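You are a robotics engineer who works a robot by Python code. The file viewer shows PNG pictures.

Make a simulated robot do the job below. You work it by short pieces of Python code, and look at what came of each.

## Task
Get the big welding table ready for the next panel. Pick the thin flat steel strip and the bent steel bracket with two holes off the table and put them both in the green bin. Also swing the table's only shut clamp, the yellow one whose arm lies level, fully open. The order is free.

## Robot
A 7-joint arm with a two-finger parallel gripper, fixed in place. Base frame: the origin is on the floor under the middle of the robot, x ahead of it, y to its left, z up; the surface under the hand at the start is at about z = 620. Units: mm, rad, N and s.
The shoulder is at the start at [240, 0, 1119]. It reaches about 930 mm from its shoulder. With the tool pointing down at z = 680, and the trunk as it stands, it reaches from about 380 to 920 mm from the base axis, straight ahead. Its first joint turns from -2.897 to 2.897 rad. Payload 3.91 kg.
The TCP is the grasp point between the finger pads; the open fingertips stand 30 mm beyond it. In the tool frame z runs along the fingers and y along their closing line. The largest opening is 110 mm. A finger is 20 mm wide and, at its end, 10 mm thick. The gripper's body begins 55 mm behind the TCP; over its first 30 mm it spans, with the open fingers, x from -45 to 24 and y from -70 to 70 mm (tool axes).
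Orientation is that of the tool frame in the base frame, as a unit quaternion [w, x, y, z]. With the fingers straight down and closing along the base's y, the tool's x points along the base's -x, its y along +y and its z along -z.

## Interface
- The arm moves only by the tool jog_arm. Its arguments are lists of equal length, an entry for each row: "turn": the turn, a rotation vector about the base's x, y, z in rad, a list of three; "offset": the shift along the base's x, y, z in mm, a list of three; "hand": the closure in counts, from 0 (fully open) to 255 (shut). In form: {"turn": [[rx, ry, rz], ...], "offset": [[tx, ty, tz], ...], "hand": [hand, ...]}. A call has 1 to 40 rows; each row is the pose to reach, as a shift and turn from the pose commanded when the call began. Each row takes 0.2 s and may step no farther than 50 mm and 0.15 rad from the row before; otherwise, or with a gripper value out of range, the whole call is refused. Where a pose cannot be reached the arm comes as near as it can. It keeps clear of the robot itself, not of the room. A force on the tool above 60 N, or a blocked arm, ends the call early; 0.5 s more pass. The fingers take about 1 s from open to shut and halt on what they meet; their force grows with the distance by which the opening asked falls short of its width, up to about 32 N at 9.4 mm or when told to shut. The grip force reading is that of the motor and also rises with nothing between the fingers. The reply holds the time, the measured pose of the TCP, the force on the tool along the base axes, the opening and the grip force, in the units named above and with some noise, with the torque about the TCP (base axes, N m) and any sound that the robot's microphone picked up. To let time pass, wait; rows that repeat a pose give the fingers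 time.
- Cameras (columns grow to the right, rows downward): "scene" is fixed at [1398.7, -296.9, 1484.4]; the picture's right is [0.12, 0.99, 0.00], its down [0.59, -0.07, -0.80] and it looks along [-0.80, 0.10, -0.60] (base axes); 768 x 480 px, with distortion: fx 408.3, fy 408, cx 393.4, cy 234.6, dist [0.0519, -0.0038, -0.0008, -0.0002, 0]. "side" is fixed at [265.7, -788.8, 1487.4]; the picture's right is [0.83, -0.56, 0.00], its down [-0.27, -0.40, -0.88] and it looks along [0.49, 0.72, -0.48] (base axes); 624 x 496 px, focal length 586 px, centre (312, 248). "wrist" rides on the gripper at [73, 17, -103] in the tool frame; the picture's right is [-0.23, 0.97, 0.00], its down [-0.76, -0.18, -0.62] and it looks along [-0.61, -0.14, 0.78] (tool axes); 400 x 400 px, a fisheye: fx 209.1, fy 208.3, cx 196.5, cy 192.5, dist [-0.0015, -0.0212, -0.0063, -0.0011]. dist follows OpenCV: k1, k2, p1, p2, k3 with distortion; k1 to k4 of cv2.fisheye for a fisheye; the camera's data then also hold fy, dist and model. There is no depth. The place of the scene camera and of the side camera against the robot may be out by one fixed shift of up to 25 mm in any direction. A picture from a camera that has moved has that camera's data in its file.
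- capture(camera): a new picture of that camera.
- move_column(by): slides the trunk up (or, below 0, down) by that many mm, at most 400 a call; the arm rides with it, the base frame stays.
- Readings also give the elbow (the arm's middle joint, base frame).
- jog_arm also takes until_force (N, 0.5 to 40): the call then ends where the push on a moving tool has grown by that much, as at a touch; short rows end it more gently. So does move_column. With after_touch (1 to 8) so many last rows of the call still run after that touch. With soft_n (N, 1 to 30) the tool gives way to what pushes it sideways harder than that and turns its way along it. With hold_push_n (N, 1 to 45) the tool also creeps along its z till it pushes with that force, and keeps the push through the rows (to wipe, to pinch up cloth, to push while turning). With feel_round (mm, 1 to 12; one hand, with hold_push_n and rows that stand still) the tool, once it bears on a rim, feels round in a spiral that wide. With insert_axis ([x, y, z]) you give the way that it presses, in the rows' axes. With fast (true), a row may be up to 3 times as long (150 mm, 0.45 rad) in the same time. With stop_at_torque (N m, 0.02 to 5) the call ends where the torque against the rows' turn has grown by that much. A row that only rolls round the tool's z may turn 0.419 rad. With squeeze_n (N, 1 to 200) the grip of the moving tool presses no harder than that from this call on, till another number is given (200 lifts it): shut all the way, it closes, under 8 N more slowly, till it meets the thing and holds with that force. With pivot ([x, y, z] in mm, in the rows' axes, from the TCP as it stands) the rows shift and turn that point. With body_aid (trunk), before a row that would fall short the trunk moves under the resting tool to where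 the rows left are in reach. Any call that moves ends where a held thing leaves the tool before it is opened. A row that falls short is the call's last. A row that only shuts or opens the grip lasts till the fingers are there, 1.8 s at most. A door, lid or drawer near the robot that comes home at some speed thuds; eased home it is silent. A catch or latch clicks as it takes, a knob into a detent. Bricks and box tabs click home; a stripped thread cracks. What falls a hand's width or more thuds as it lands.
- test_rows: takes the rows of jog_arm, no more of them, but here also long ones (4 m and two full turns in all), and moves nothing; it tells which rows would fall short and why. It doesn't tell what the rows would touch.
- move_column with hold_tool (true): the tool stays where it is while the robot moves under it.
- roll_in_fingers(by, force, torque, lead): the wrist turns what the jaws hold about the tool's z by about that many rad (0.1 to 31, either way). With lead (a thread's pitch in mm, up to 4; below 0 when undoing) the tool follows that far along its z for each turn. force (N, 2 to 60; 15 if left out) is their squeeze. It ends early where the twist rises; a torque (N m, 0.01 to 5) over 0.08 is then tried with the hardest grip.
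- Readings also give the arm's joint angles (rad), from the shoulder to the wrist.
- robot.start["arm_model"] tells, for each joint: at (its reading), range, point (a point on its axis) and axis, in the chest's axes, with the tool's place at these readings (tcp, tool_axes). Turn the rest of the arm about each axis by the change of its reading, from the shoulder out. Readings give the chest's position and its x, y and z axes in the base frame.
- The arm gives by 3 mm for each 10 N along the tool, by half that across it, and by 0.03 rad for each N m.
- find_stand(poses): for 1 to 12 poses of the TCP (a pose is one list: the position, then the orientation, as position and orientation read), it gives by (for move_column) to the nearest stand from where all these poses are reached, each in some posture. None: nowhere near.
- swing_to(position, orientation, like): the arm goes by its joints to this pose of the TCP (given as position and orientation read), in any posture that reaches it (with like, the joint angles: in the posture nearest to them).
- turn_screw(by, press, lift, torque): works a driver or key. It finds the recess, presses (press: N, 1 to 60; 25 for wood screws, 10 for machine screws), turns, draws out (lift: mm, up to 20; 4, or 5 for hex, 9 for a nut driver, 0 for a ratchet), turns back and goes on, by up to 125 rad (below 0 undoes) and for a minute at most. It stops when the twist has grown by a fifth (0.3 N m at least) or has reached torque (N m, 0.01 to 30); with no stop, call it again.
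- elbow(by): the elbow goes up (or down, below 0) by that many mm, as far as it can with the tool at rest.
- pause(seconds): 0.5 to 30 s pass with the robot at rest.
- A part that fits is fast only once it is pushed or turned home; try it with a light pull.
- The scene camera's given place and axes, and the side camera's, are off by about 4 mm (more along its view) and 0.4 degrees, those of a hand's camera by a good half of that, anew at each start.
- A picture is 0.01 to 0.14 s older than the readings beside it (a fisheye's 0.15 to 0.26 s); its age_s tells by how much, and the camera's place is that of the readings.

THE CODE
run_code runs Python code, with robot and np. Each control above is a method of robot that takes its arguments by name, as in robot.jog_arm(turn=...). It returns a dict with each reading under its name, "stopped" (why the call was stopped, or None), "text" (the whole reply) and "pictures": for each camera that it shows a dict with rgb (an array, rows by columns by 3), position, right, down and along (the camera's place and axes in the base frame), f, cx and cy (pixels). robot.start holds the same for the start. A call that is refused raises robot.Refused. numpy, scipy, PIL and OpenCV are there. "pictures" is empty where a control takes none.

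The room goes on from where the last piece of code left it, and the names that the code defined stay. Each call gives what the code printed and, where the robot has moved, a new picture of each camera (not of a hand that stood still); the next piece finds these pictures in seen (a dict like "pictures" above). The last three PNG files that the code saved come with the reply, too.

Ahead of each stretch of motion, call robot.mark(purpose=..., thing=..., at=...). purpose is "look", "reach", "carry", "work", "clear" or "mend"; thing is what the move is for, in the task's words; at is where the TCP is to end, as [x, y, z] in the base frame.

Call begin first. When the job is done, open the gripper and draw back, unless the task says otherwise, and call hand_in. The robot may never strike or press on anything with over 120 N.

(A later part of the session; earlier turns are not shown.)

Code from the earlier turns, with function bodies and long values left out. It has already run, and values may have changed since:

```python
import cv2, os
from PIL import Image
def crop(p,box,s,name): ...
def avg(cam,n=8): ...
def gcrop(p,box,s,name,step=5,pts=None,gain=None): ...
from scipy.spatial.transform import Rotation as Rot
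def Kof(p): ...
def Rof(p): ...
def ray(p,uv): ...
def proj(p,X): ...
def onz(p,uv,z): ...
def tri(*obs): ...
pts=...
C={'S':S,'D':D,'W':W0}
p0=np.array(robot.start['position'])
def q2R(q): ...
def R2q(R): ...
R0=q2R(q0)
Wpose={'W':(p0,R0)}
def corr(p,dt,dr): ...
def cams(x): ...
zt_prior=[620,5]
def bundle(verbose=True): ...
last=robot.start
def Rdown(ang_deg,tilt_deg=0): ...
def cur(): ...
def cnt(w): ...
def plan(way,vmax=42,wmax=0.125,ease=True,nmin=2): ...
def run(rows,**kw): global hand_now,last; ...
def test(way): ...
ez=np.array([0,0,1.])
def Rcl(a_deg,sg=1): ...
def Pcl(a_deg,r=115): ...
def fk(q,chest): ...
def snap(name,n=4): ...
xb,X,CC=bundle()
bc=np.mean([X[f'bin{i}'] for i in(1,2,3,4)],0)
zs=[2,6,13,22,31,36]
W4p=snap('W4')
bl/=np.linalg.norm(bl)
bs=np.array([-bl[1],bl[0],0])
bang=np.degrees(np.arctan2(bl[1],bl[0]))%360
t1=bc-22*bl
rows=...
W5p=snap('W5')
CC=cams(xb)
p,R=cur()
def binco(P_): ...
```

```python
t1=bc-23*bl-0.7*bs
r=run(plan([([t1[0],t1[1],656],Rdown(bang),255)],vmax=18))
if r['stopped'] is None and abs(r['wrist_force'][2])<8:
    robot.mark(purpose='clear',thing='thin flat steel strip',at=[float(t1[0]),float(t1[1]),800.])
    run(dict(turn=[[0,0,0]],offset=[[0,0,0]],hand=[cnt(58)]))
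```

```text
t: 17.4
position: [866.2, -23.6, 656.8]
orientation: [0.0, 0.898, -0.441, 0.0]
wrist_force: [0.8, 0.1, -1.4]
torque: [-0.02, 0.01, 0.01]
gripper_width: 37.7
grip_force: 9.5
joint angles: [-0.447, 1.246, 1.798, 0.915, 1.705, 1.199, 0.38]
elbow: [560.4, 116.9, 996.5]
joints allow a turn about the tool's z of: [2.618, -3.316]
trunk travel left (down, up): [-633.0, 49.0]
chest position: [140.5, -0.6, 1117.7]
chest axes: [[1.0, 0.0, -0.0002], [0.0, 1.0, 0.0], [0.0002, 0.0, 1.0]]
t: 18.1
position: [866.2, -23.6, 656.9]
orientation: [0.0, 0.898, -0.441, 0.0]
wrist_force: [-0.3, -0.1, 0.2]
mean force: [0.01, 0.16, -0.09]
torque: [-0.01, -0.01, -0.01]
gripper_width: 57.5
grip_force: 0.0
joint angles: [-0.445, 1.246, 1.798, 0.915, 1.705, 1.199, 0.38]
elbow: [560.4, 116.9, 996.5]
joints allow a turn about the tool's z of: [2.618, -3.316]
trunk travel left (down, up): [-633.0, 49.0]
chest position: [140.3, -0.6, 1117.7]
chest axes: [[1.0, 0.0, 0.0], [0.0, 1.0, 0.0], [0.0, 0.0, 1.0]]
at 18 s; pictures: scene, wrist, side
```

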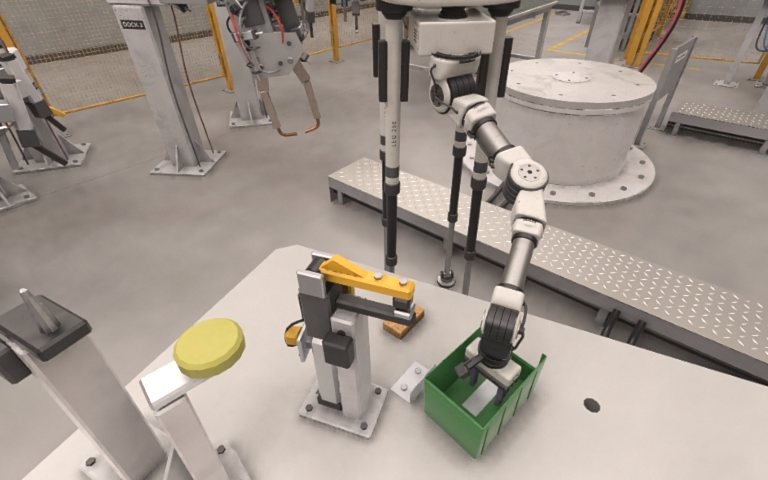

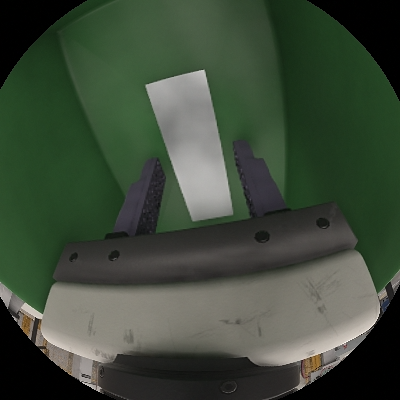

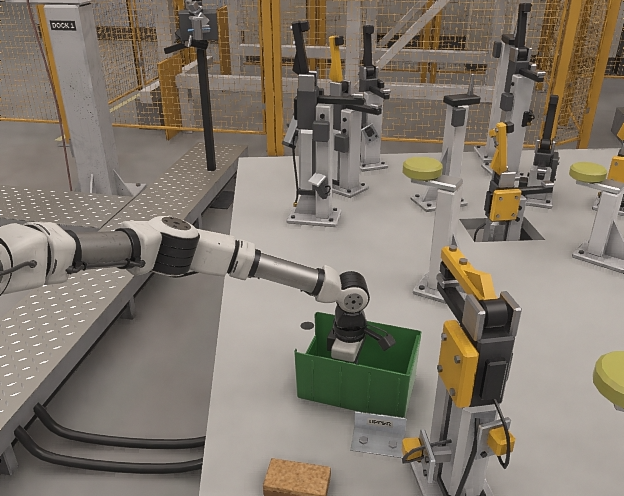

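```python
u=(X['bolt1']-(X['ridgeN']+X['ridgeF'])/2); u[2]=0; u/=np.linalg.norm(u); h=np.array([u[1],-u[0],0]); print(u,h)
back=(X['chkNb']+X['chkFb'])/2
u2=X['bolt1']-back; u2[2]=0; print(u2/np.linalg.norm(u2))
O=back+u*((X['chkFf']-X['chkFb'])@u/2); O[2]=0
def cl(P_): d=np.array(P_)-O; return np.array([d@u,d@h,d[2]])
def ucl(a,b,z): return O+a*u+b*h+z*ez
for k in('bolt1','bolt2','ridgeN','ridgeF','chkNb','chkFb','chkFf','bt2','bt1','b1'): print(k,cl(X[k]))
def onh(p,uv,hh):
    o,d=ray(p,uv); return cl(o+d*(hh-(o-O)@h)/(d@h))
def onu(p,uv,uu):
    o,d=ray(p,uv); return cl(o+d*(uu-(o-O)@u)/(d@u))
Sc,Dc,Wc=CC['S'],CC['D'],CC['W']
print('baseplate',[cl(onz(Sc,uv,632)) for uv in[(388,389),(369.5,436),(299,413)]])
print('column foot',[cl(onz(Sc,uv,634)) for uv in[(343,416),(359,419),(371.5,388)]])
print('sensor',cl(tri((Dc,(411,445)),(Wc,(224.5,186.5)))[0]),tri((Dc,(411,445)),(Wc,(224.5,186.5)))[1])
print('sensor2',cl(tri((Dc,(501,440)),(Sc,(291,335)))[0]))
print('cheek bottom',onh(Sc,(323,298),31),onh(Dc,(476,341),-31),onh(Dc,(461.5,322),-31))
print('yellow plate',onh(Dc,(444,321),-50),onh(Dc,(463,356),-50),onh(Dc,(456,406),-50))
print('arm side',onh(Sc,(409,292),15),onh(Sc,(409,299.5),15),onh(Dc,(440.7,250),-15),onh(Dc,(440.7,258),-15))
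print('pad',onh(Sc,(393,297),13),onh(Sc,(393.5,308),13),onh(Sc,(408,310),13))
print('jaw',onh(Sc,(411,326),17),onh(Sc,(336,303),17),onh(Sc,(336,308),17))
boxes={'col':((28,80),(-45,45),(632,935)),'body':((-27,32),(-30,30),(880,988)),'cheek':((-24,24),(-32,32),(988,1035)),
 'plate':((-25,62),(-54,-30),(878,982)),'jaw':((28,172),(-18,18),(950,970)),'arm':((10,170),(-16,16),(1008,1034)),'cyl':((-22,22),(-22,22),(632,880)),
 'sens':((-25,62),(-115,-30),(730,820)),'base':((-45,115),(-80,80),(619,636)),'pad':((138,168),(-17,17),(970,1008))}
def drawboxes(p,box,s,name):
    x0,y0,x1,y1=box
    c=cv2.resize(p['rgb'][y0:y1,x0:x1],None,fx=s,fy=s,interpolation=cv2.INTER_CUBIC).copy()
    for k,(A,B,Z) in boxes.items():
        V=[(i,j,l) for i in(0,1) for j in(0,1) for l in(0,1)]
        uv=(proj(p,[ucl(A[i],B[j],Z[l]) for i,j,l in V])-[x0-.5,y0-.5])*s
        for a in range(8):
            for b in range(a):
                if np.abs(np.subtract(V[a],V[b])).sum()==1: cv2.line(c,tuple(map(int,uv[a])),tuple(map(int,uv[b])),(0,255,255),1)
    Image.fromarray(c).save(name)
drawboxes(Sc,(275,240,430,445),6,'a.png'); drawboxes(Dc,(380,230,540,496),5,'b.png'); drawboxes(Wc,(170,150,270,250),9,'c.png')
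```

```text
[0.42 0.91 0.  ] [ 0.91 -0.42  0.  ]
[0.42 0.91 0.  ]
bolt1 [ 152.06    0.25 1038.68]
bolt2 [ 109.37    0.48 1038.58]
ridgeN [  34.08   -7.71 1057.21]
ridgeF [  34.22    8.2  1056.82]
chkNb [ -21.85  -26.11 1033.75]
chkFb [ -22.83   26.11 1033.79]
chkFf [  21.85   25.27 1033.94]
bt2 [160.77 -47.59 660.97]
bt1 [ 195.54 -140.16  660.52]
b1 [ 140.7  -160.7   618.98]
baseplate [array([104.85, -57.06, 632.  ]), array([102.86,  57.31, 632.  ]), array([-62.41,  57.83, 632.  ])]
column foot [array([ 32.87,  35.66, 634.  ]), array([ 68.57,  31.17, 634.  ]), array([ 68.12, -46.37, 634.  ])]
sensor [ 23.58 -87.71 743.13] [0.2 0.2]
sensor2 [-72.9   11.93 836.66]
cheek bottom [ 21.09  31.   987.33] [-28.95 -31.   989.98] [ 21.67 -31.   985.98]
yellow plate [ 39.72 -50.   977.27] [-34.94 -50.   971.15] [-36.68 -50.   880.22]
arm side [ 167.34   15.   1031.49] [ 167.74   15.   1014.93] [ 161.94  -15.   1028.09] [ 158.24  -15.   1015.1 ]
pad [ 140.15   13.   1009.88] [141.03  13.   984.46] [166.08  13.   988.11]
jaw [173.22  17.   955.95] [ 36.84  17.   966.46] [ 35.69  17.   953.55]
at 18 s; pictures: a.png, b.png, c.png
```

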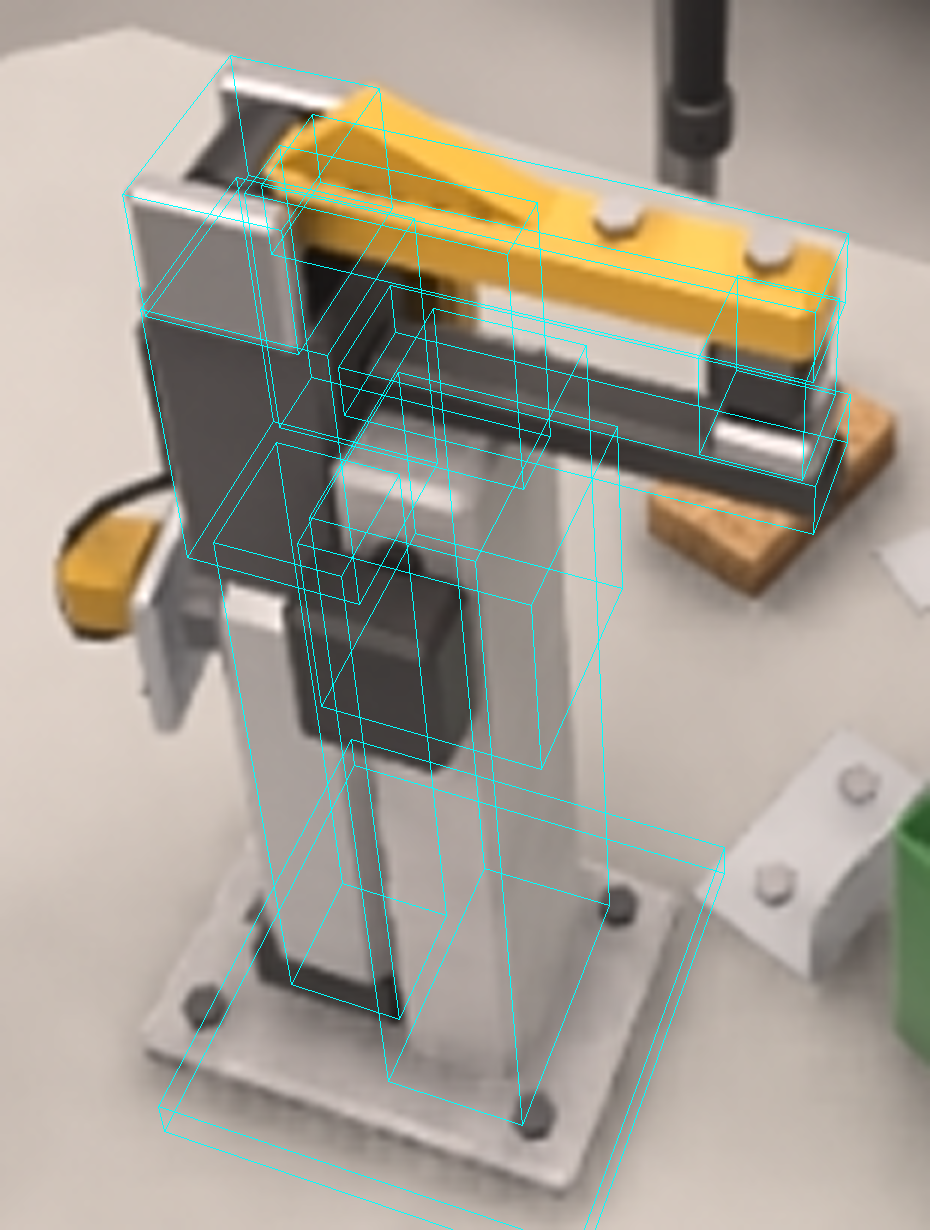

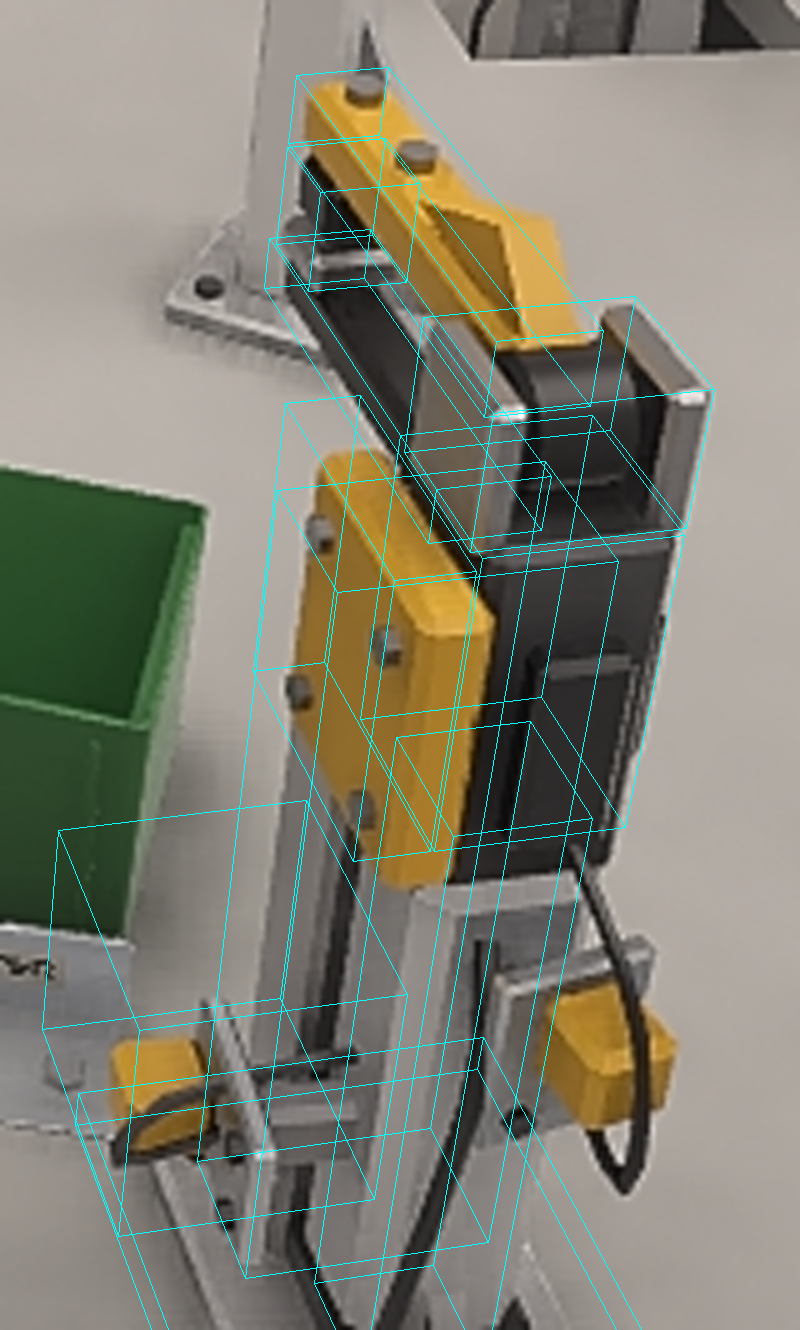

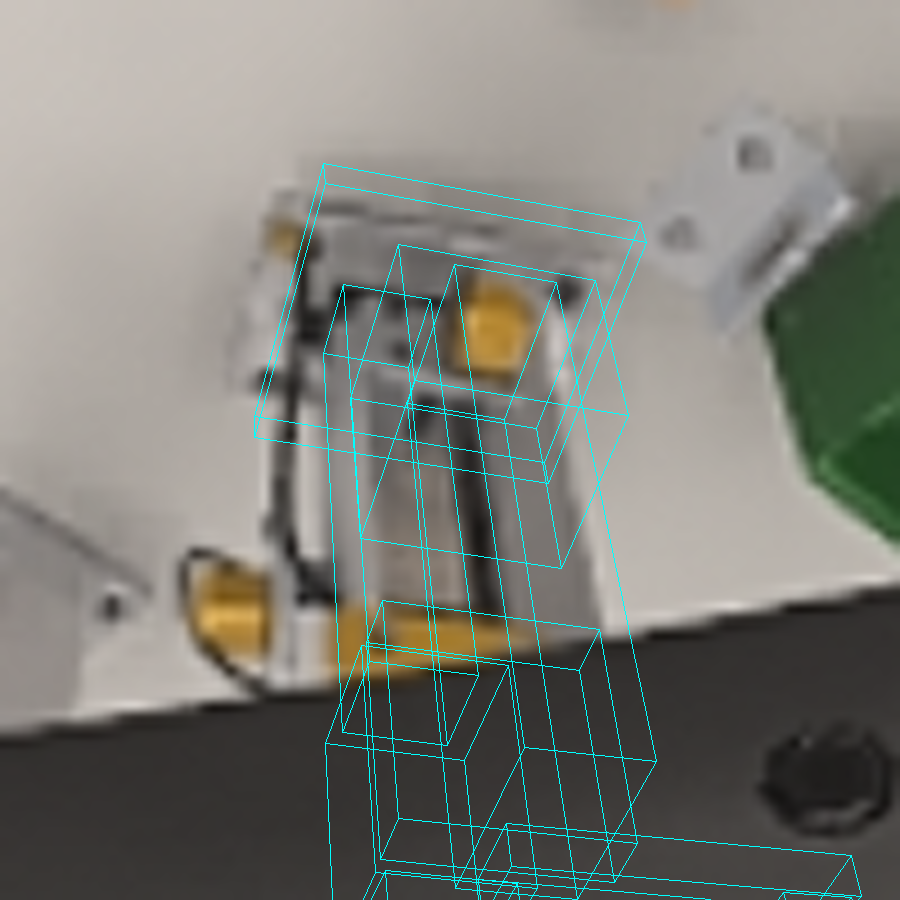

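```python
boxes={'col':((28,72),(-42,40),(632,950)),'body':((-32,32),(-30,30),(875,988)),'cheek':((-25,25),(-31,31),(988,1035)),
 'plate':((-42,48),(-58,-28),(872,980)),'jaw':((28,174),(-18,18),(952,972)),'arm':((10,170),(-15,15),(1011,1040)),'cyl':((-24,24),(-24,24),(632,880)),
 'sens':((-25,48),(-120,-30),(700,790)),'base':((-66,107),(-60,60),(619,638)),'pad':((138,168),(-17,17),(970,1011)),'ridge':((10,80),(-9,9),(1034,1058))}
binb={'near':((-116,116),(-76,-69),(619,743)),'far':((-116,116),(68,76),(619,743)),'back':((109,117),(-74,74),(619,743)),'front':((-117,-109),(-74,74),(619,685))}
def boxpts(A,B,Z,st=5):
    g=[np.linspace(a,b,max(2,int((b-a)/st)+1)) for a,b in(A,B,Z)]
    return np.array(np.meshgrid(*g)).reshape(3,-1).T
camR=np.array([[-.23,.97,0],[-.76,-.18,-.62],[-.61,-.14,.78]])
def handpts(w):
    d={}
    d['fing']=np.vstack([boxpts((-10,10),(w/2,w/2+10),(0,30)),boxpts((-11,11),(w/2,w/2+15),(-60,0))]); d['fing']=np.vstack([d['fing'],d['fing']*[1,-1,1]])
    d['body']=np.vstack([boxpts((-25,25),(-57,57),(-105,-55)),boxpts((-45,-24),(-18,18),(-102,-55))])
    th=np.linspace(0,2*np.pi,36)
    d['wrist']=np.array([[r*np.cos(t),r*np.sin(t),z] for t in th for z,r in[(-105,38),(-120,38),(-135,42),(-150,42),(-170,48),(-190,58),(-205,58),(-225,58),(-245,48)]])
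    d['cam']=np.vstack([boxpts((-13,13),(-13,13),(-22,0))@camR+[73,17,-103]]+[np.linspace([30,7,-140],[76,17,-115],12)+o for o in([0,0,8],[0,6,0],[0,-6,0])])
    return d
def bdist(Pn,b):
    lo=np.array([a[0] for a in b]); hi=np.array([a[1] for a in b])
    q=np.maximum(lo-Pn,Pn-hi); return (np.linalg.norm(np.maximum(q,0),axis=1)+np.minimum(q.max(1),0)).min()
def clear(p,R,w,extra=None,skip=()):
    out=[]; hp=handpts(w)
    if extra is not None: hp['held']=extra
    for k,v in hp.items():
        Pw=p+R.apply(v); Pc=(Pw-O)@np.array([u,h,ez]).T; Pb=(Pw-[bc[0],bc[1],0])@np.array([bl,bs,ez]).T
        out+=[(round(bdist(Pc,b),1),k,n) for n,b in boxes.items() if n not in skip]+[(round(bdist(Pb,b),1),k,n) for n,b in binb.items()]
    return [(float(a),b,c) for a,b,c in sorted(out)[:3]]
def checkrows(rows,extra=None,w=None,skip=()):
    p,R=cur()
    for t,o,hd in zip(rows['turn'],rows['offset'],rows['hand']):
        print((p+o).round(),hd,clear(p+o,Rot.from_rotvec(t)*R,w or 110*(1-hd/255),extra,skip))
p,R=Wpose['W1']
gcrop(CC['D1'],(220,280,340,465),7,'a.png',10,pts=proj(CC['D1'],p+R.apply(boxpts((-13,13),(-13,13),(-22,0),30)@camR+[73,17,-103])))
bd=X['bt2']-X['bt1']; print(np.linalg.norm(bd)); bd[2]=0; bd/=np.linalg.norm(bd); bn=np.array([bd[1],-bd[0],0]); gang=np.degrees(np.arctan2(bn[1],bn[0]))%360
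bm=(X['bt1']+X['bt2'])/2; print(bm,gang,((X['n1']+X['n2'])/2-bm)@bd)
for tl in(12,15,18):
    g=bm+bn*5; g[2]=655; print(tl,clear(g,Rdown(gang,-tl),110))
for tl in(0,8,15):
  for s_ in(-5,0,10,25):
    g=bc+25*bl+s_*bs; g[2]=659; print(tl,s_,clear(g,Rdown(bang-90,-tl),110))
g=bm+bn*5; g[2]=655; Rg=Rdown(gang,-15); zg=Rg.apply([0,0,1])
p,R=cur()
way=[([p[0],p[1],715],R,cnt(58)),([p[0]-3,p[1]-10,780],Rdown(bang-14,-2),cnt(66)),([848,-95,803],Rdown(260,-8),cnt(95)),(g+bn*14+[0,4,125],Rdown(gang+6,-14),0),(g+bn*9+[0,0,52],Rg,0)]
rows=plan(way,vmax=35)
checkrows(rows); print(robot.test_rows(**rows)['text'])
```

```text
98.88851741649728
[ 835.86 -165.05  660.75] 224.6203003008941 0.5252754393316815
12 [(4.8, 'body', 'near'), (19.0, 'fing', 'near'), (20.4, 'fing', 'back')]
15 [(8.1, 'body', 'near'), (17.7, 'fing', 'near'), (19.0, 'fing', 'back')]
18 [(11.5, 'body', 'near'), (16.5, 'fing', 'near'), (17.7, 'fing', 'back')]
0 -5 [(14.0, 'fing', 'back'), (14.1, 'cam', 'near'), (27.0, 'body', 'back')]
0 0 [(11.6, 'cam', 'near'), (14.0, 'fing', 'back'), (23.0, 'body', 'far')]
0 10 [(10.9, 'cam', 'near'), (13.0, 'body', 'far'), (14.0, 'fing', 'back')]
0 25 [(-2.0, 'body', 'far'), (13.6, 'cam', 'near'), (14.0, 'fing', 'back')]
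8 -5 [(14.0, 'fing', 'back'), (14.9, 'cam', 'near'), (18.8, 'wrist', 'near')]
8 0 [(11.4, 'cam', 'near'), (14.0, 'fing', 'back'), (22.3, 'wrist', 'near')]
8 10 [(3.9, 'cam', 'near'), (14.0, 'fing', 'back'), (21.1, 'body', 'far')]
8 25 [(-1.9, 'cam', 'near'), (6.1, 'body', 'far'), (14.0, 'fing', 'back')]
15 -5 [(7.6, 'wrist', 'near'), (14.0, 'fing', 'back'), (15.3, 'body', 'near')]
15 0 [(9.2, 'wrist', 'near'), (13.3, 'cam', 'near'), (14.0, 'fing', 'back')]
15 10 [(5.2, 'cam', 'near'), (14.0, 'fing', 'back'), (16.9, 'wrist', 'near')]
15 25 [(-2.9, 'cam', 'near'), (13.8, 'body', 'far'), (14.0, 'fing', 'back')]
[866. -24. 668.] 121 [(11.0, 'body', 'far'), (11.8, 'body', 'near'), (24.2, 'fing', 'far')]
[866. -24. 693.] 121 [(11.9, 'body', 'far'), (12.6, 'body', 'near'), (24.2, 'fing', 'far')]
[866. -24. 727.] 118 [(23.5, 'fing', 'far'), (23.6, 'fing', 'near'), (39.9, 'body', 'near')]
[865. -29. 764.] 109 [(22.1, 'fing', 'near'), (29.8, 'fing', 'far'), (75.7, 'body', 'near')]
[863. -36. 782.] 98 [(16.8, 'fing', 'near'), (34.4, 'fing', 'far'), (90.2, 'cam', 'jaw')]
[860. -45. 790.] 84 [(17.2, 'fing', 'near'), (42.0, 'fing', 'far'), (79.7, 'cam', 'jaw')]
[857. -57. 796.] 71 [(22.2, 'fing', 'near'), (52.1, 'fing', 'far'), (74.0, 'cam', 'jaw')]
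[854. -71. 800.] 57 [(26.3, 'fing', 'near'), (63.3, 'fing', 'far'), (63.8, 'wrist', 'jaw')]
[850. -86. 803.] 43 [(30.2, 'fing', 'near'), (50.2, 'wrist', 'arm'), (50.8, 'wrist', 'pad')]
[ 846. -102.  803.] 32 [(32.4, 'fing', 'near'), (39.3, 'wrist', 'pad'), (39.5, 'wrist', 'arm')]
[ 839. -124.  800.] 24 [(27.9, 'fing', 'near'), (30.1, 'fing', 'back'), (32.6, 'wrist', 'pad')]
[ 831. -149.  795.] 15 [(21.9, 'fing', 'near'), (22.4, 'fing', 'back'), (32.6, 'wrist', 'pad')]
[ 825. -168.  788.] 7 [(21.0, 'fing', 'near'), (21.7, 'fing', 'back'), (34.5, 'wrist', 'jaw')]
[ 822. -174.  779.] 0 [(24.4, 'fing', 'near'), (26.0, 'fing', 'back'), (29.7, 'wrist', 'col')]
[ 823. -175.  751.] 0 [(25.0, 'fing', 'near'), (26.7, 'fing', 'back'), (29.2, 'wrist', 'col')]
[ 825. -175.  722.] 0 [(26.0, 'fing', 'near'), (27.5, 'fing', 'back'), (28.3, 'wrist', 'col')]
[ 826. -175.  707.] 0 [(26.2, 'fing', 'near'), (27.7, 'fing', 'back'), (28.5, 'wrist', 'col')]
every row is in reach
at 18 s; pictures: scene, wrist, side, a.png
```

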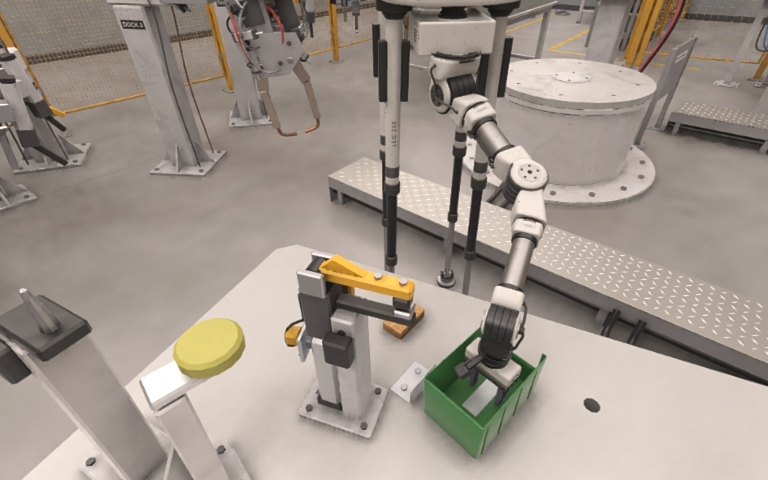

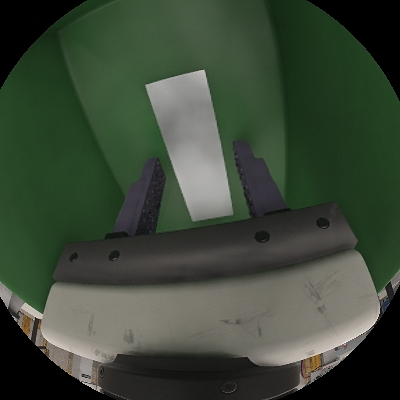

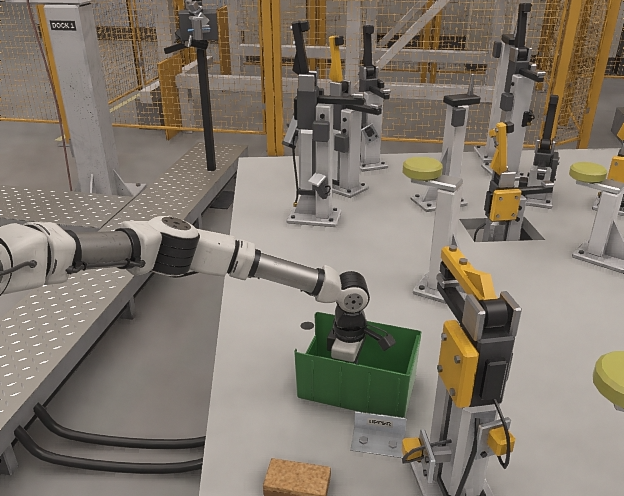

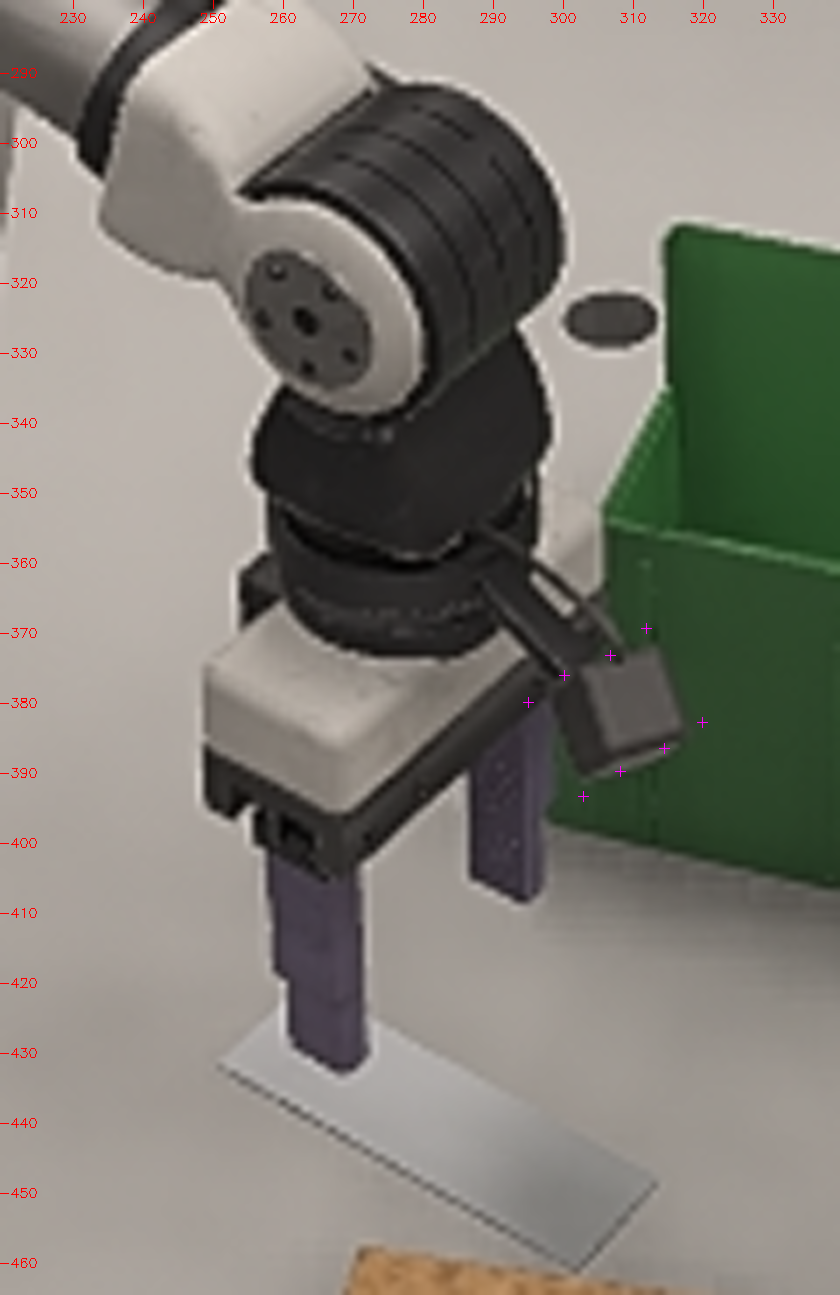

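```python
way=[([p[0],p[1],720],R,cnt(58)),([p[0]-4,p[1]-6,788],Rdown(bang-12,-2),cnt(64)),([828,-85,808],Rdown(260,-9),cnt(95)),([811,-160,780],Rdown(gang+6,-14),0),(g+bn*8+[0,0,52],Rg,0)]
rows=plan(way,vmax=35)
checkrows(rows); tr=robot.test_rows(**rows)['text']; print(tr)
if 'every row' in tr:
    robot.mark(purpose='reach',thing='bent steel bracket',at=[float(v) for v in g])
    run(rows)
    W6p=snap('W6'); CC=cams(xb)
    gcrop(W6p,(70,10,330,250),5,'a.png',10,pts=proj(CC['W6'],[X[k] for k in('bin2','bt1','bt2','b1','n1','n2')]))
```

```text
[866. -24. 668.] 121 [(11.0, 'body', 'far'), (11.8, 'body', 'near'), (24.2, 'fing', 'far')]
[866. -24. 691.] 121 [(11.4, 'body', 'far'), (12.2, 'body', 'near'), (24.2, 'fing', 'far')]
[866. -24. 724.] 120 [(23.9, 'fing', 'far'), (24.6, 'fing', 'near'), (37.7, 'body', 'far')]
[865. -26. 764.] 113 [(25.0, 'fing', 'near'), (29.0, 'fing', 'far'), (75.5, 'body', 'near')]
[862. -30. 788.] 106 [(24.0, 'fing', 'near'), (35.3, 'fing', 'far'), (91.4, 'cam', 'jaw')]
[858. -36. 795.] 93 [(23.4, 'fing', 'near'), (42.6, 'fing', 'far'), (82.5, 'cam', 'jaw')]
[851. -45. 800.] 80 [(26.3, 'fing', 'near'), (52.7, 'fing', 'far'), (78.7, 'cam', 'jaw')]
[844. -56. 804.] 66 [(30.1, 'fing', 'near'), (64.5, 'fing', 'far'), (81.7, 'cam', 'jaw')]
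[836. -68. 807.] 53 [(34.4, 'fing', 'near'), (72.1, 'wrist', 'arm'), (72.6, 'wrist', 'pad')]
[830. -81. 808.] 39 [(38.1, 'fing', 'near'), (63.5, 'wrist', 'arm'), (64.2, 'wrist', 'pad')]
[825. -95. 807.] 30 [(37.8, 'fing', 'near'), (58.1, 'wrist', 'pad'), (58.2, 'wrist', 'arm')]
[ 819. -114.  803.] 22 [(29.3, 'fing', 'near'), (44.5, 'fing', 'back'), (54.3, 'wrist', 'pad')]
[ 815. -134.  797.] 14 [(24.3, 'fing', 'near'), (30.2, 'fing', 'back'), (54.0, 'wrist', 'pad')]
[ 812. -151.  788.] 6 [(20.6, 'fing', 'near'), (22.6, 'fing', 'back'), (53.6, 'wrist', 'jaw')]
[ 811. -162.  776.] 0 [(22.5, 'fing', 'near'), (24.4, 'fing', 'back'), (44.3, 'wrist', 'plate')]
[ 817. -170.  748.] 0 [(25.5, 'fing', 'near'), (27.3, 'fing', 'back'), (36.6, 'wrist', 'plate')]
[ 823. -173.  720.] 0 [(25.4, 'fing', 'near'), (27.1, 'fing', 'back'), (30.7, 'wrist', 'col')]
[ 827. -174.  707.] 0 [(25.2, 'fing', 'near'), (26.7, 'fing', 'back'), (28.5, 'wrist', 'col')]
every row is in reach
t: 22.3
position: [823.2, -173.8, 704.5]
orientation: [0.12, -0.376, 0.918, 0.048]
wrist_force: [-0.7, -0.3, -0.6]
torque: [0.02, -0.07, 0.01]
gripper_width: 107.6
grip_force: 0.0
joint angles: [-0.255, 1.393, 1.927, 1.251, 1.902, 1.253, 1.229]
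elbow: [587.3, 58.9, 1045.9]
joints allow a turn about the tool's z of: [1.745, -4.712]
trunk travel left (down, up): [-633.0, 49.0]
chest position: [140.3, -0.6, 1117.2]
chest axes: [[1.0, 0.0, 0.0], [0.0, 1.0, 0.0], [0.0, 0.0, 1.0]]
at 22 s; pictures: scene, wrist, side, a.png
```

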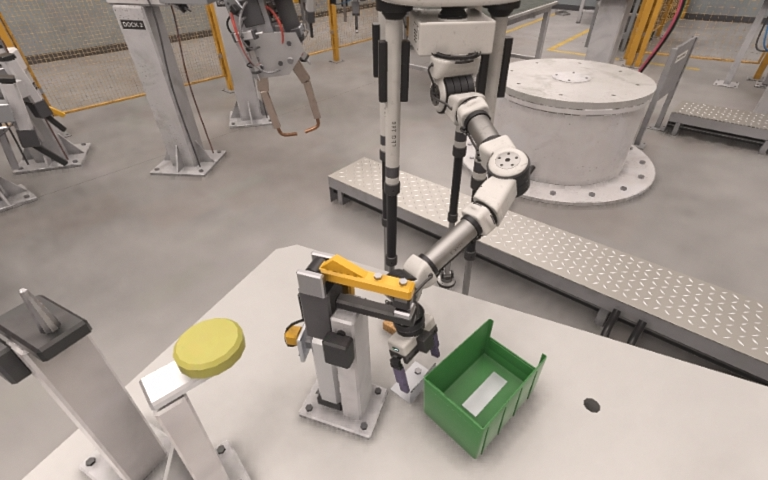

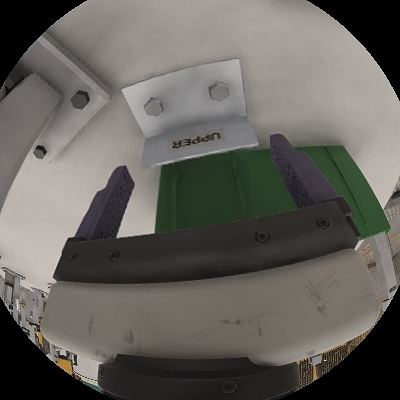

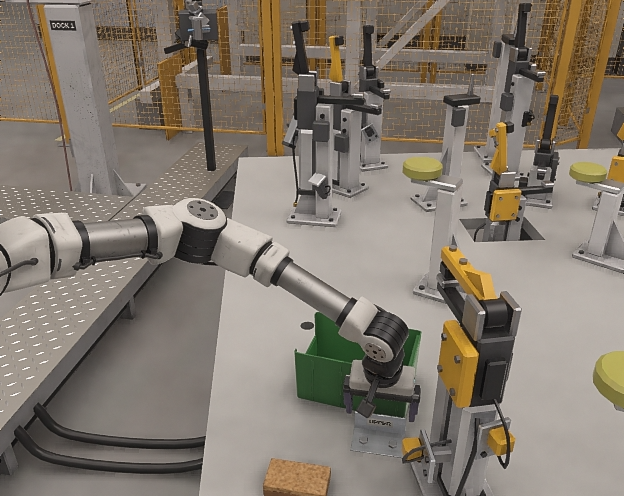

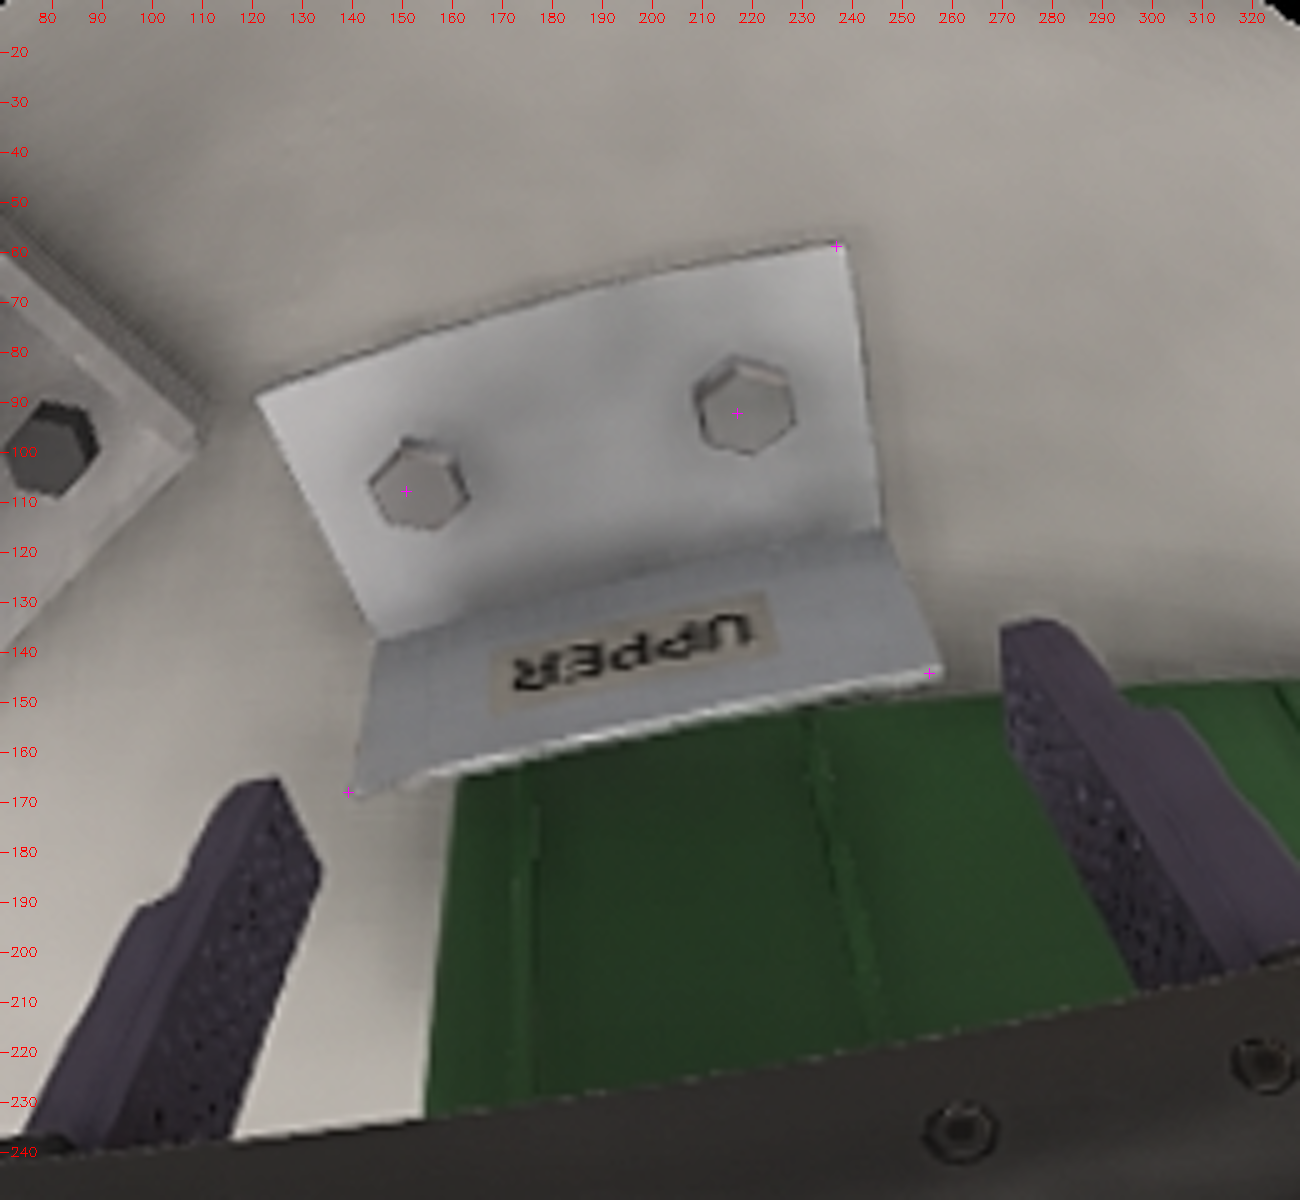

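```python
def reading(n=8):
    global last
    rs=[robot.capture(camera='wrist') for i in range(n)]
    if 'position' in rs[0]:
        last=dict(rs[-1]); last['position']=np.mean([r['position'] for r in rs],0); last['orientation']=R2q(Rot.concatenate([q2R(r['orientation']) for r in rs]).mean())
        print(last['position'],np.std([r['position'] for r in rs],0),last['gripper_width'],np.mean([r['wrist_force'] for r in rs],0))
    else: print(rs[0].keys())
reading()
p,R=cur()
Wk=CC['W6']
obs={'b1':((238.7,58),622),'b2':((120.5,89),622),'h1':((246.5,116),622),'h2':((144.5,138),622),'t1':((258.5,144.3),661),'t2':((139.8,169),661)}
Q={k:onz(Wk,uv,z) for k,(uv,z) in obs.items()}
for k,v in Q.items(): print(k,v,R.inv().apply(v-p))
for uv in[(269.7,135),(125,165.2),(271.3,157),(134,183.5)]:
    o,d=ray(Wk,uv); o=R.inv().apply(o-p); d=R.inv().apply(d); print(o+d*(30-o[2])/d[2])
print([binco(onz(Wk,uv,619.5)) for uv in[(161,165),(262,148.5),(320,145.7)]])
```

```text
dict_keys(['stopped', 'text', 'taken', 'pictures'])
b1 [ 757.7  -171.28  622.  ] [64.54 47.91 68.14]
b2 [ 827.61 -240.57  622.  ] [ 63.39 -50.52  68.66]
h1 [ 798.65 -129.79  622.  ] [ 8.2  48.77 83.07]
h2 [ 868.75 -200.84  622.  ] [  8.11 -51.05  83.31]
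t1 [ 799.6  -127.84  661.  ] [-3.78 49.4  45.9 ]
t2 [ 871.47 -199.31  661.  ] [ -4.8  -51.95  46.39]
[10.77 54.83 30.  ]
[ 10.43 -54.55  30.  ]
[-7.7  55.19 30.  ]
[ -7.73 -54.5   30.  ]
[array([113.57, -63.03, 619.5 ]), array([  0.17, -72.53, 619.5 ]), array([-76.21, -72.18, 619.5 ])]
at 22 s; pictures: none, as the robot has not moved
```

```python
cam_t=R0.inv().apply(robot.start['pictures']['wrist']['position']-p0); cam_R=R0.inv()*Rot.from_matrix(Rof(robot.start['pictures']['wrist']))
def tcp_from(pic):
    Rr=Rot.from_matrix(Rof(pic))*cam_R.inv(); return pic['position']-Rr.apply(cam_t),Rr
print(cam_t)
for k in Wpose:
    a,b=tcp_from(C[k]); print(k,a-Wpose[k][0],(b*Wpose[k][1].inv()).as_rotvec()*1000)
print(robot.capture(camera='wrist')['text'])
```

```text
[  74.16   18.15 -101.4 ]
W [0. 0. 0.] [ 0.  0. -0.]
W1 [-0.15  3.08  1.81] [ 1.91 -0.35 -2.84]
W2 [-0.59  2.28  1.16] [-3.33 -2.07  3.52]
W3 [-0.09  2.74 -0.15] [-3.21 -2.68  0.38]
W4 [-0.89  2.52 -0.05] [-1.01 -1.09 -0.66]
W5 [-1.83  2.57  0.36] [-3.89 -2.12  0.78]
W6 [1.64 0.29 1.96] [-1.26 -0.08  0.67]
taken
at 22 s; pictures: none, as the robot has not moved
```

```python
bm=(Q['h1']+Q['h2']+Q['t1']+Q['t2'])/4
g=bm+bn*4.5; g[2]=656; print(g,clear(g,Rg,110))
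rows=plan([(g+bn*2.5+[0,0,36],Rg,0),(g,Rg,0)],vmax=8)
run(rows,until_force=5)
W7p=snap('W7'); gcrop(W7p,(70,30,330,270),5,'a.png',10)
gcrop(avg('scene'),(360,310,470,430),9,'b.png',10)
```

```text
[ 831.41 -167.61  656.  ] [(8.2, 'body', 'near'), (17.2, 'fing', 'near'), (18.6, 'fing', 'back')]
t: 25.0
position: [834.0, -168.6, 658.4]
orientation: [0.124, -0.377, 0.916, 0.052]
wrist_force: [1.0, -0.2, -0.3]
torque: [-0.02, 0.01, 0.0]
gripper_width: 107.6
grip_force: 0.0
joint angles: [-0.211, 1.321, 1.96, 1.119, 1.923, 1.183, 1.271]
elbow: [584.6, 39.8, 1017.6]
joints allow a turn about the tool's z of: [1.745, -4.712]
trunk travel left (down, up): [-633.0, 49.0]
chest position: [140.3, -0.6, 1117.2]
chest axes: [[1.0, 0.0, 0.0], [0.0, 1.0, 0.0], [0.0, 0.0, 1.0]]
at 25 s; pictures: scene, wrist, side, a.png, b.png
```

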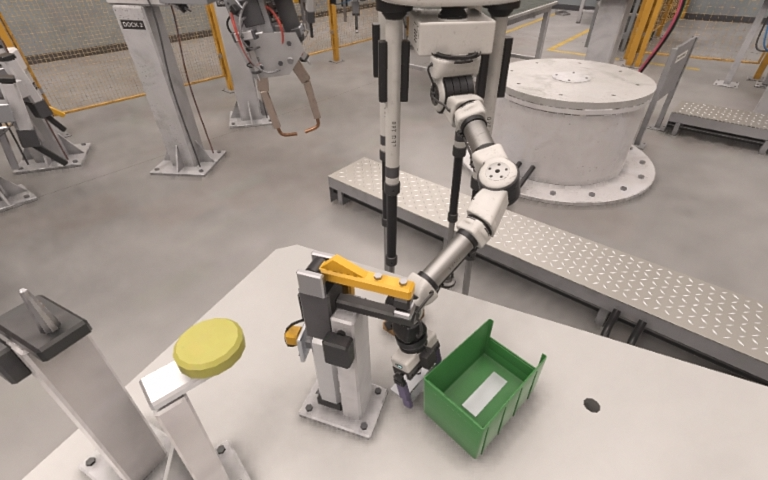

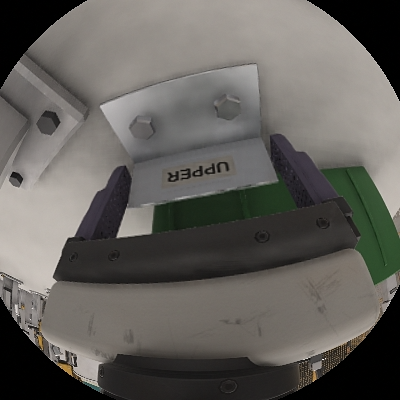

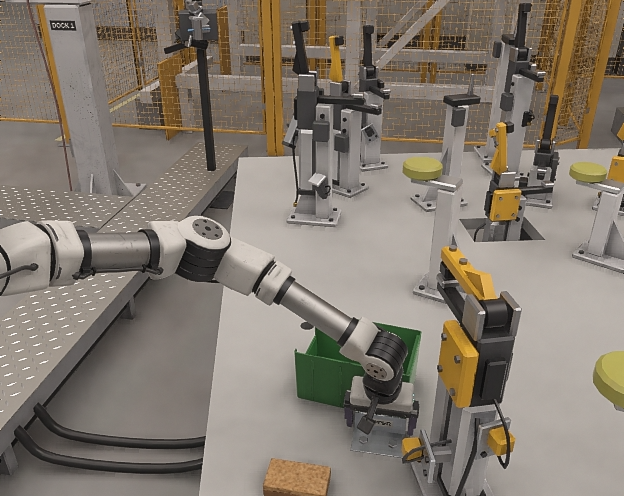

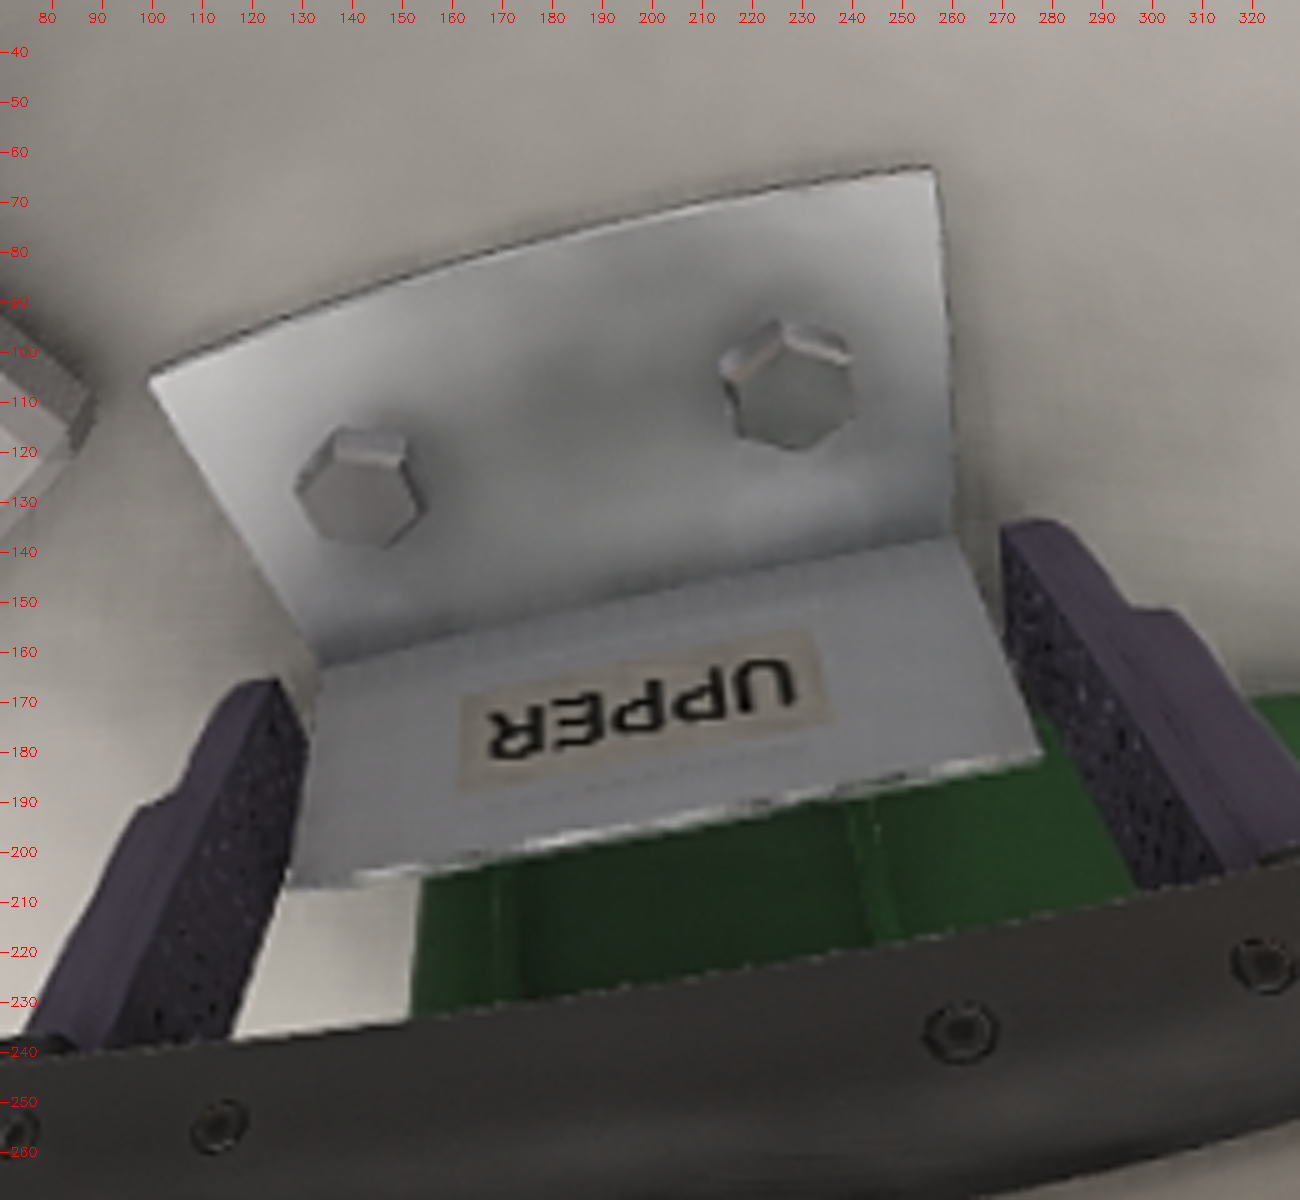

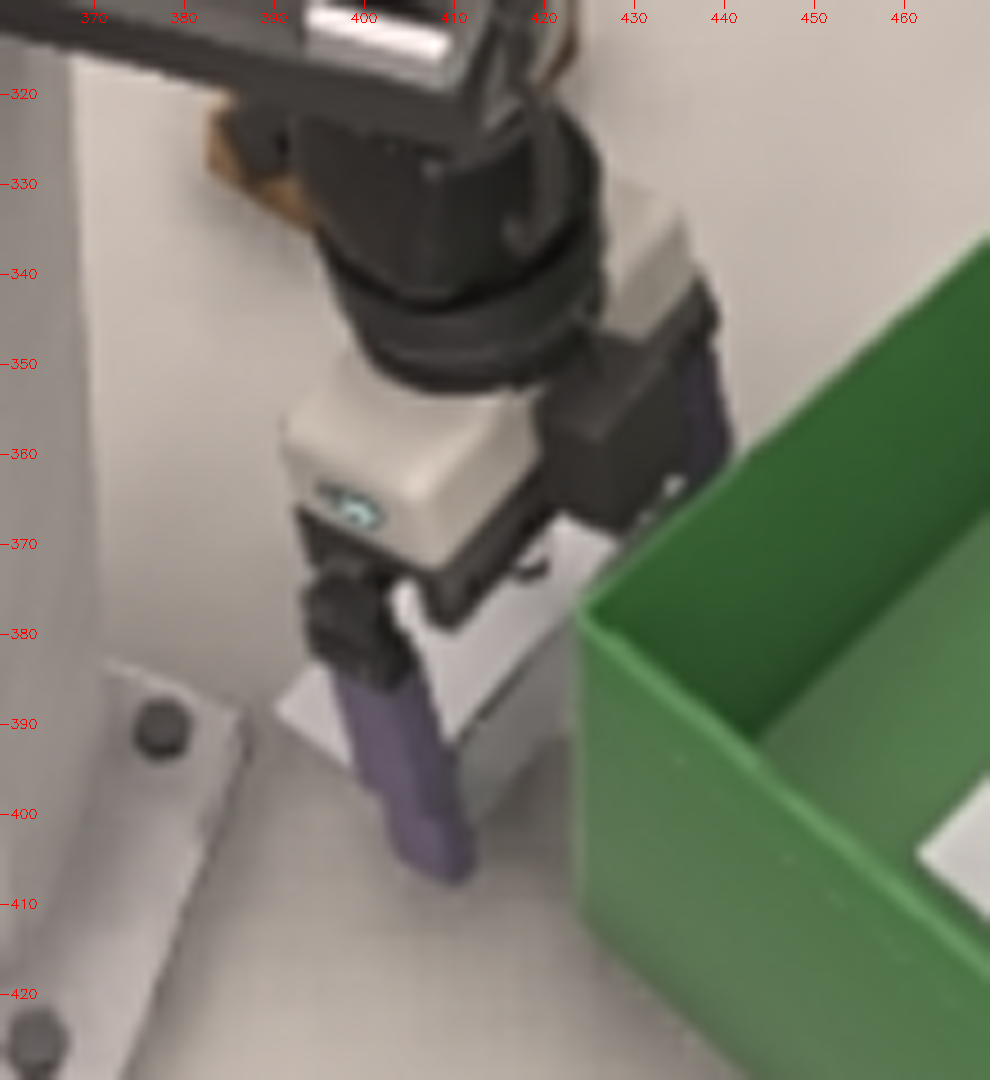

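```python
run(dict(turn=[[0,0,0]],offset=[[0,0,0]],hand=[255]),squeeze_n=26)
t2=bc+18*bl-2*bs; t2[2]=662
robot.mark(purpose='carry',thing='bent steel bracket',at=[float(v) for v in t2])
zs=[1,2.5,4.5,8,12.5,17,22,26]
run(dict(turn=[[0,0,0]]*len(zs),offset=[[-0.15*z,0,z] for z in zs],hand=[255]*len(zs)),until_force=8)
W8p=snap('W8'); gcrop(W8p,(70,30,330,270),5,'a.png',10)
```

```text
t: 25.9
position: [831.6, -167.8, 657.3]
orientation: [0.124, -0.377, 0.916, 0.053]
wrist_force: [0.4, 0.0, 0.0]
mean force: [-0.12, -0.03, -0.05]
torque: [-0.03, -0.05, 0.02]
gripper_width: 99.7
grip_force: 25.5
joint angles: [-0.209, 1.319, 1.962, 1.117, 1.925, 1.182, 1.271]
elbow: [584.6, 39.8, 1017.6]
joints allow a turn about the tool's z of: [1.745, -4.712]
trunk travel left (down, up): [-633.0, 49.0]
chest position: [140.3, -0.6, 1117.2]
chest axes: [[1.0, 0.0, 0.0], [0.0, 1.0, 0.0], [0.0, 0.0, 1.0]]
t: 27.9
position: [830.0, -168.4, 683.9]
orientation: [0.124, -0.377, 0.916, 0.053]
wrist_force: [0.1, -0.6, -2.1]
torque: [0.03, -0.05, 0.0]
gripper_width: 99.7
grip_force: 25.7
joint angles: [-0.239, 1.367, 1.951, 1.197, 1.911, 1.222, 1.244]
elbow: [588.2, 51.8, 1032.1]
joints allow a turn about the tool's z of: [1.745, -4.712]
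trunk travel left (down, up): [-633.0, 49.0]
chest position: [140.4, -0.6, 1117.2]
chest axes: [[1.0, 0.0, -0.0002], [0.0, 1.0, 0.0], [0.0002, 0.0, 1.0]]
at 28 s; pictures: scene, wrist, side, a.png
```

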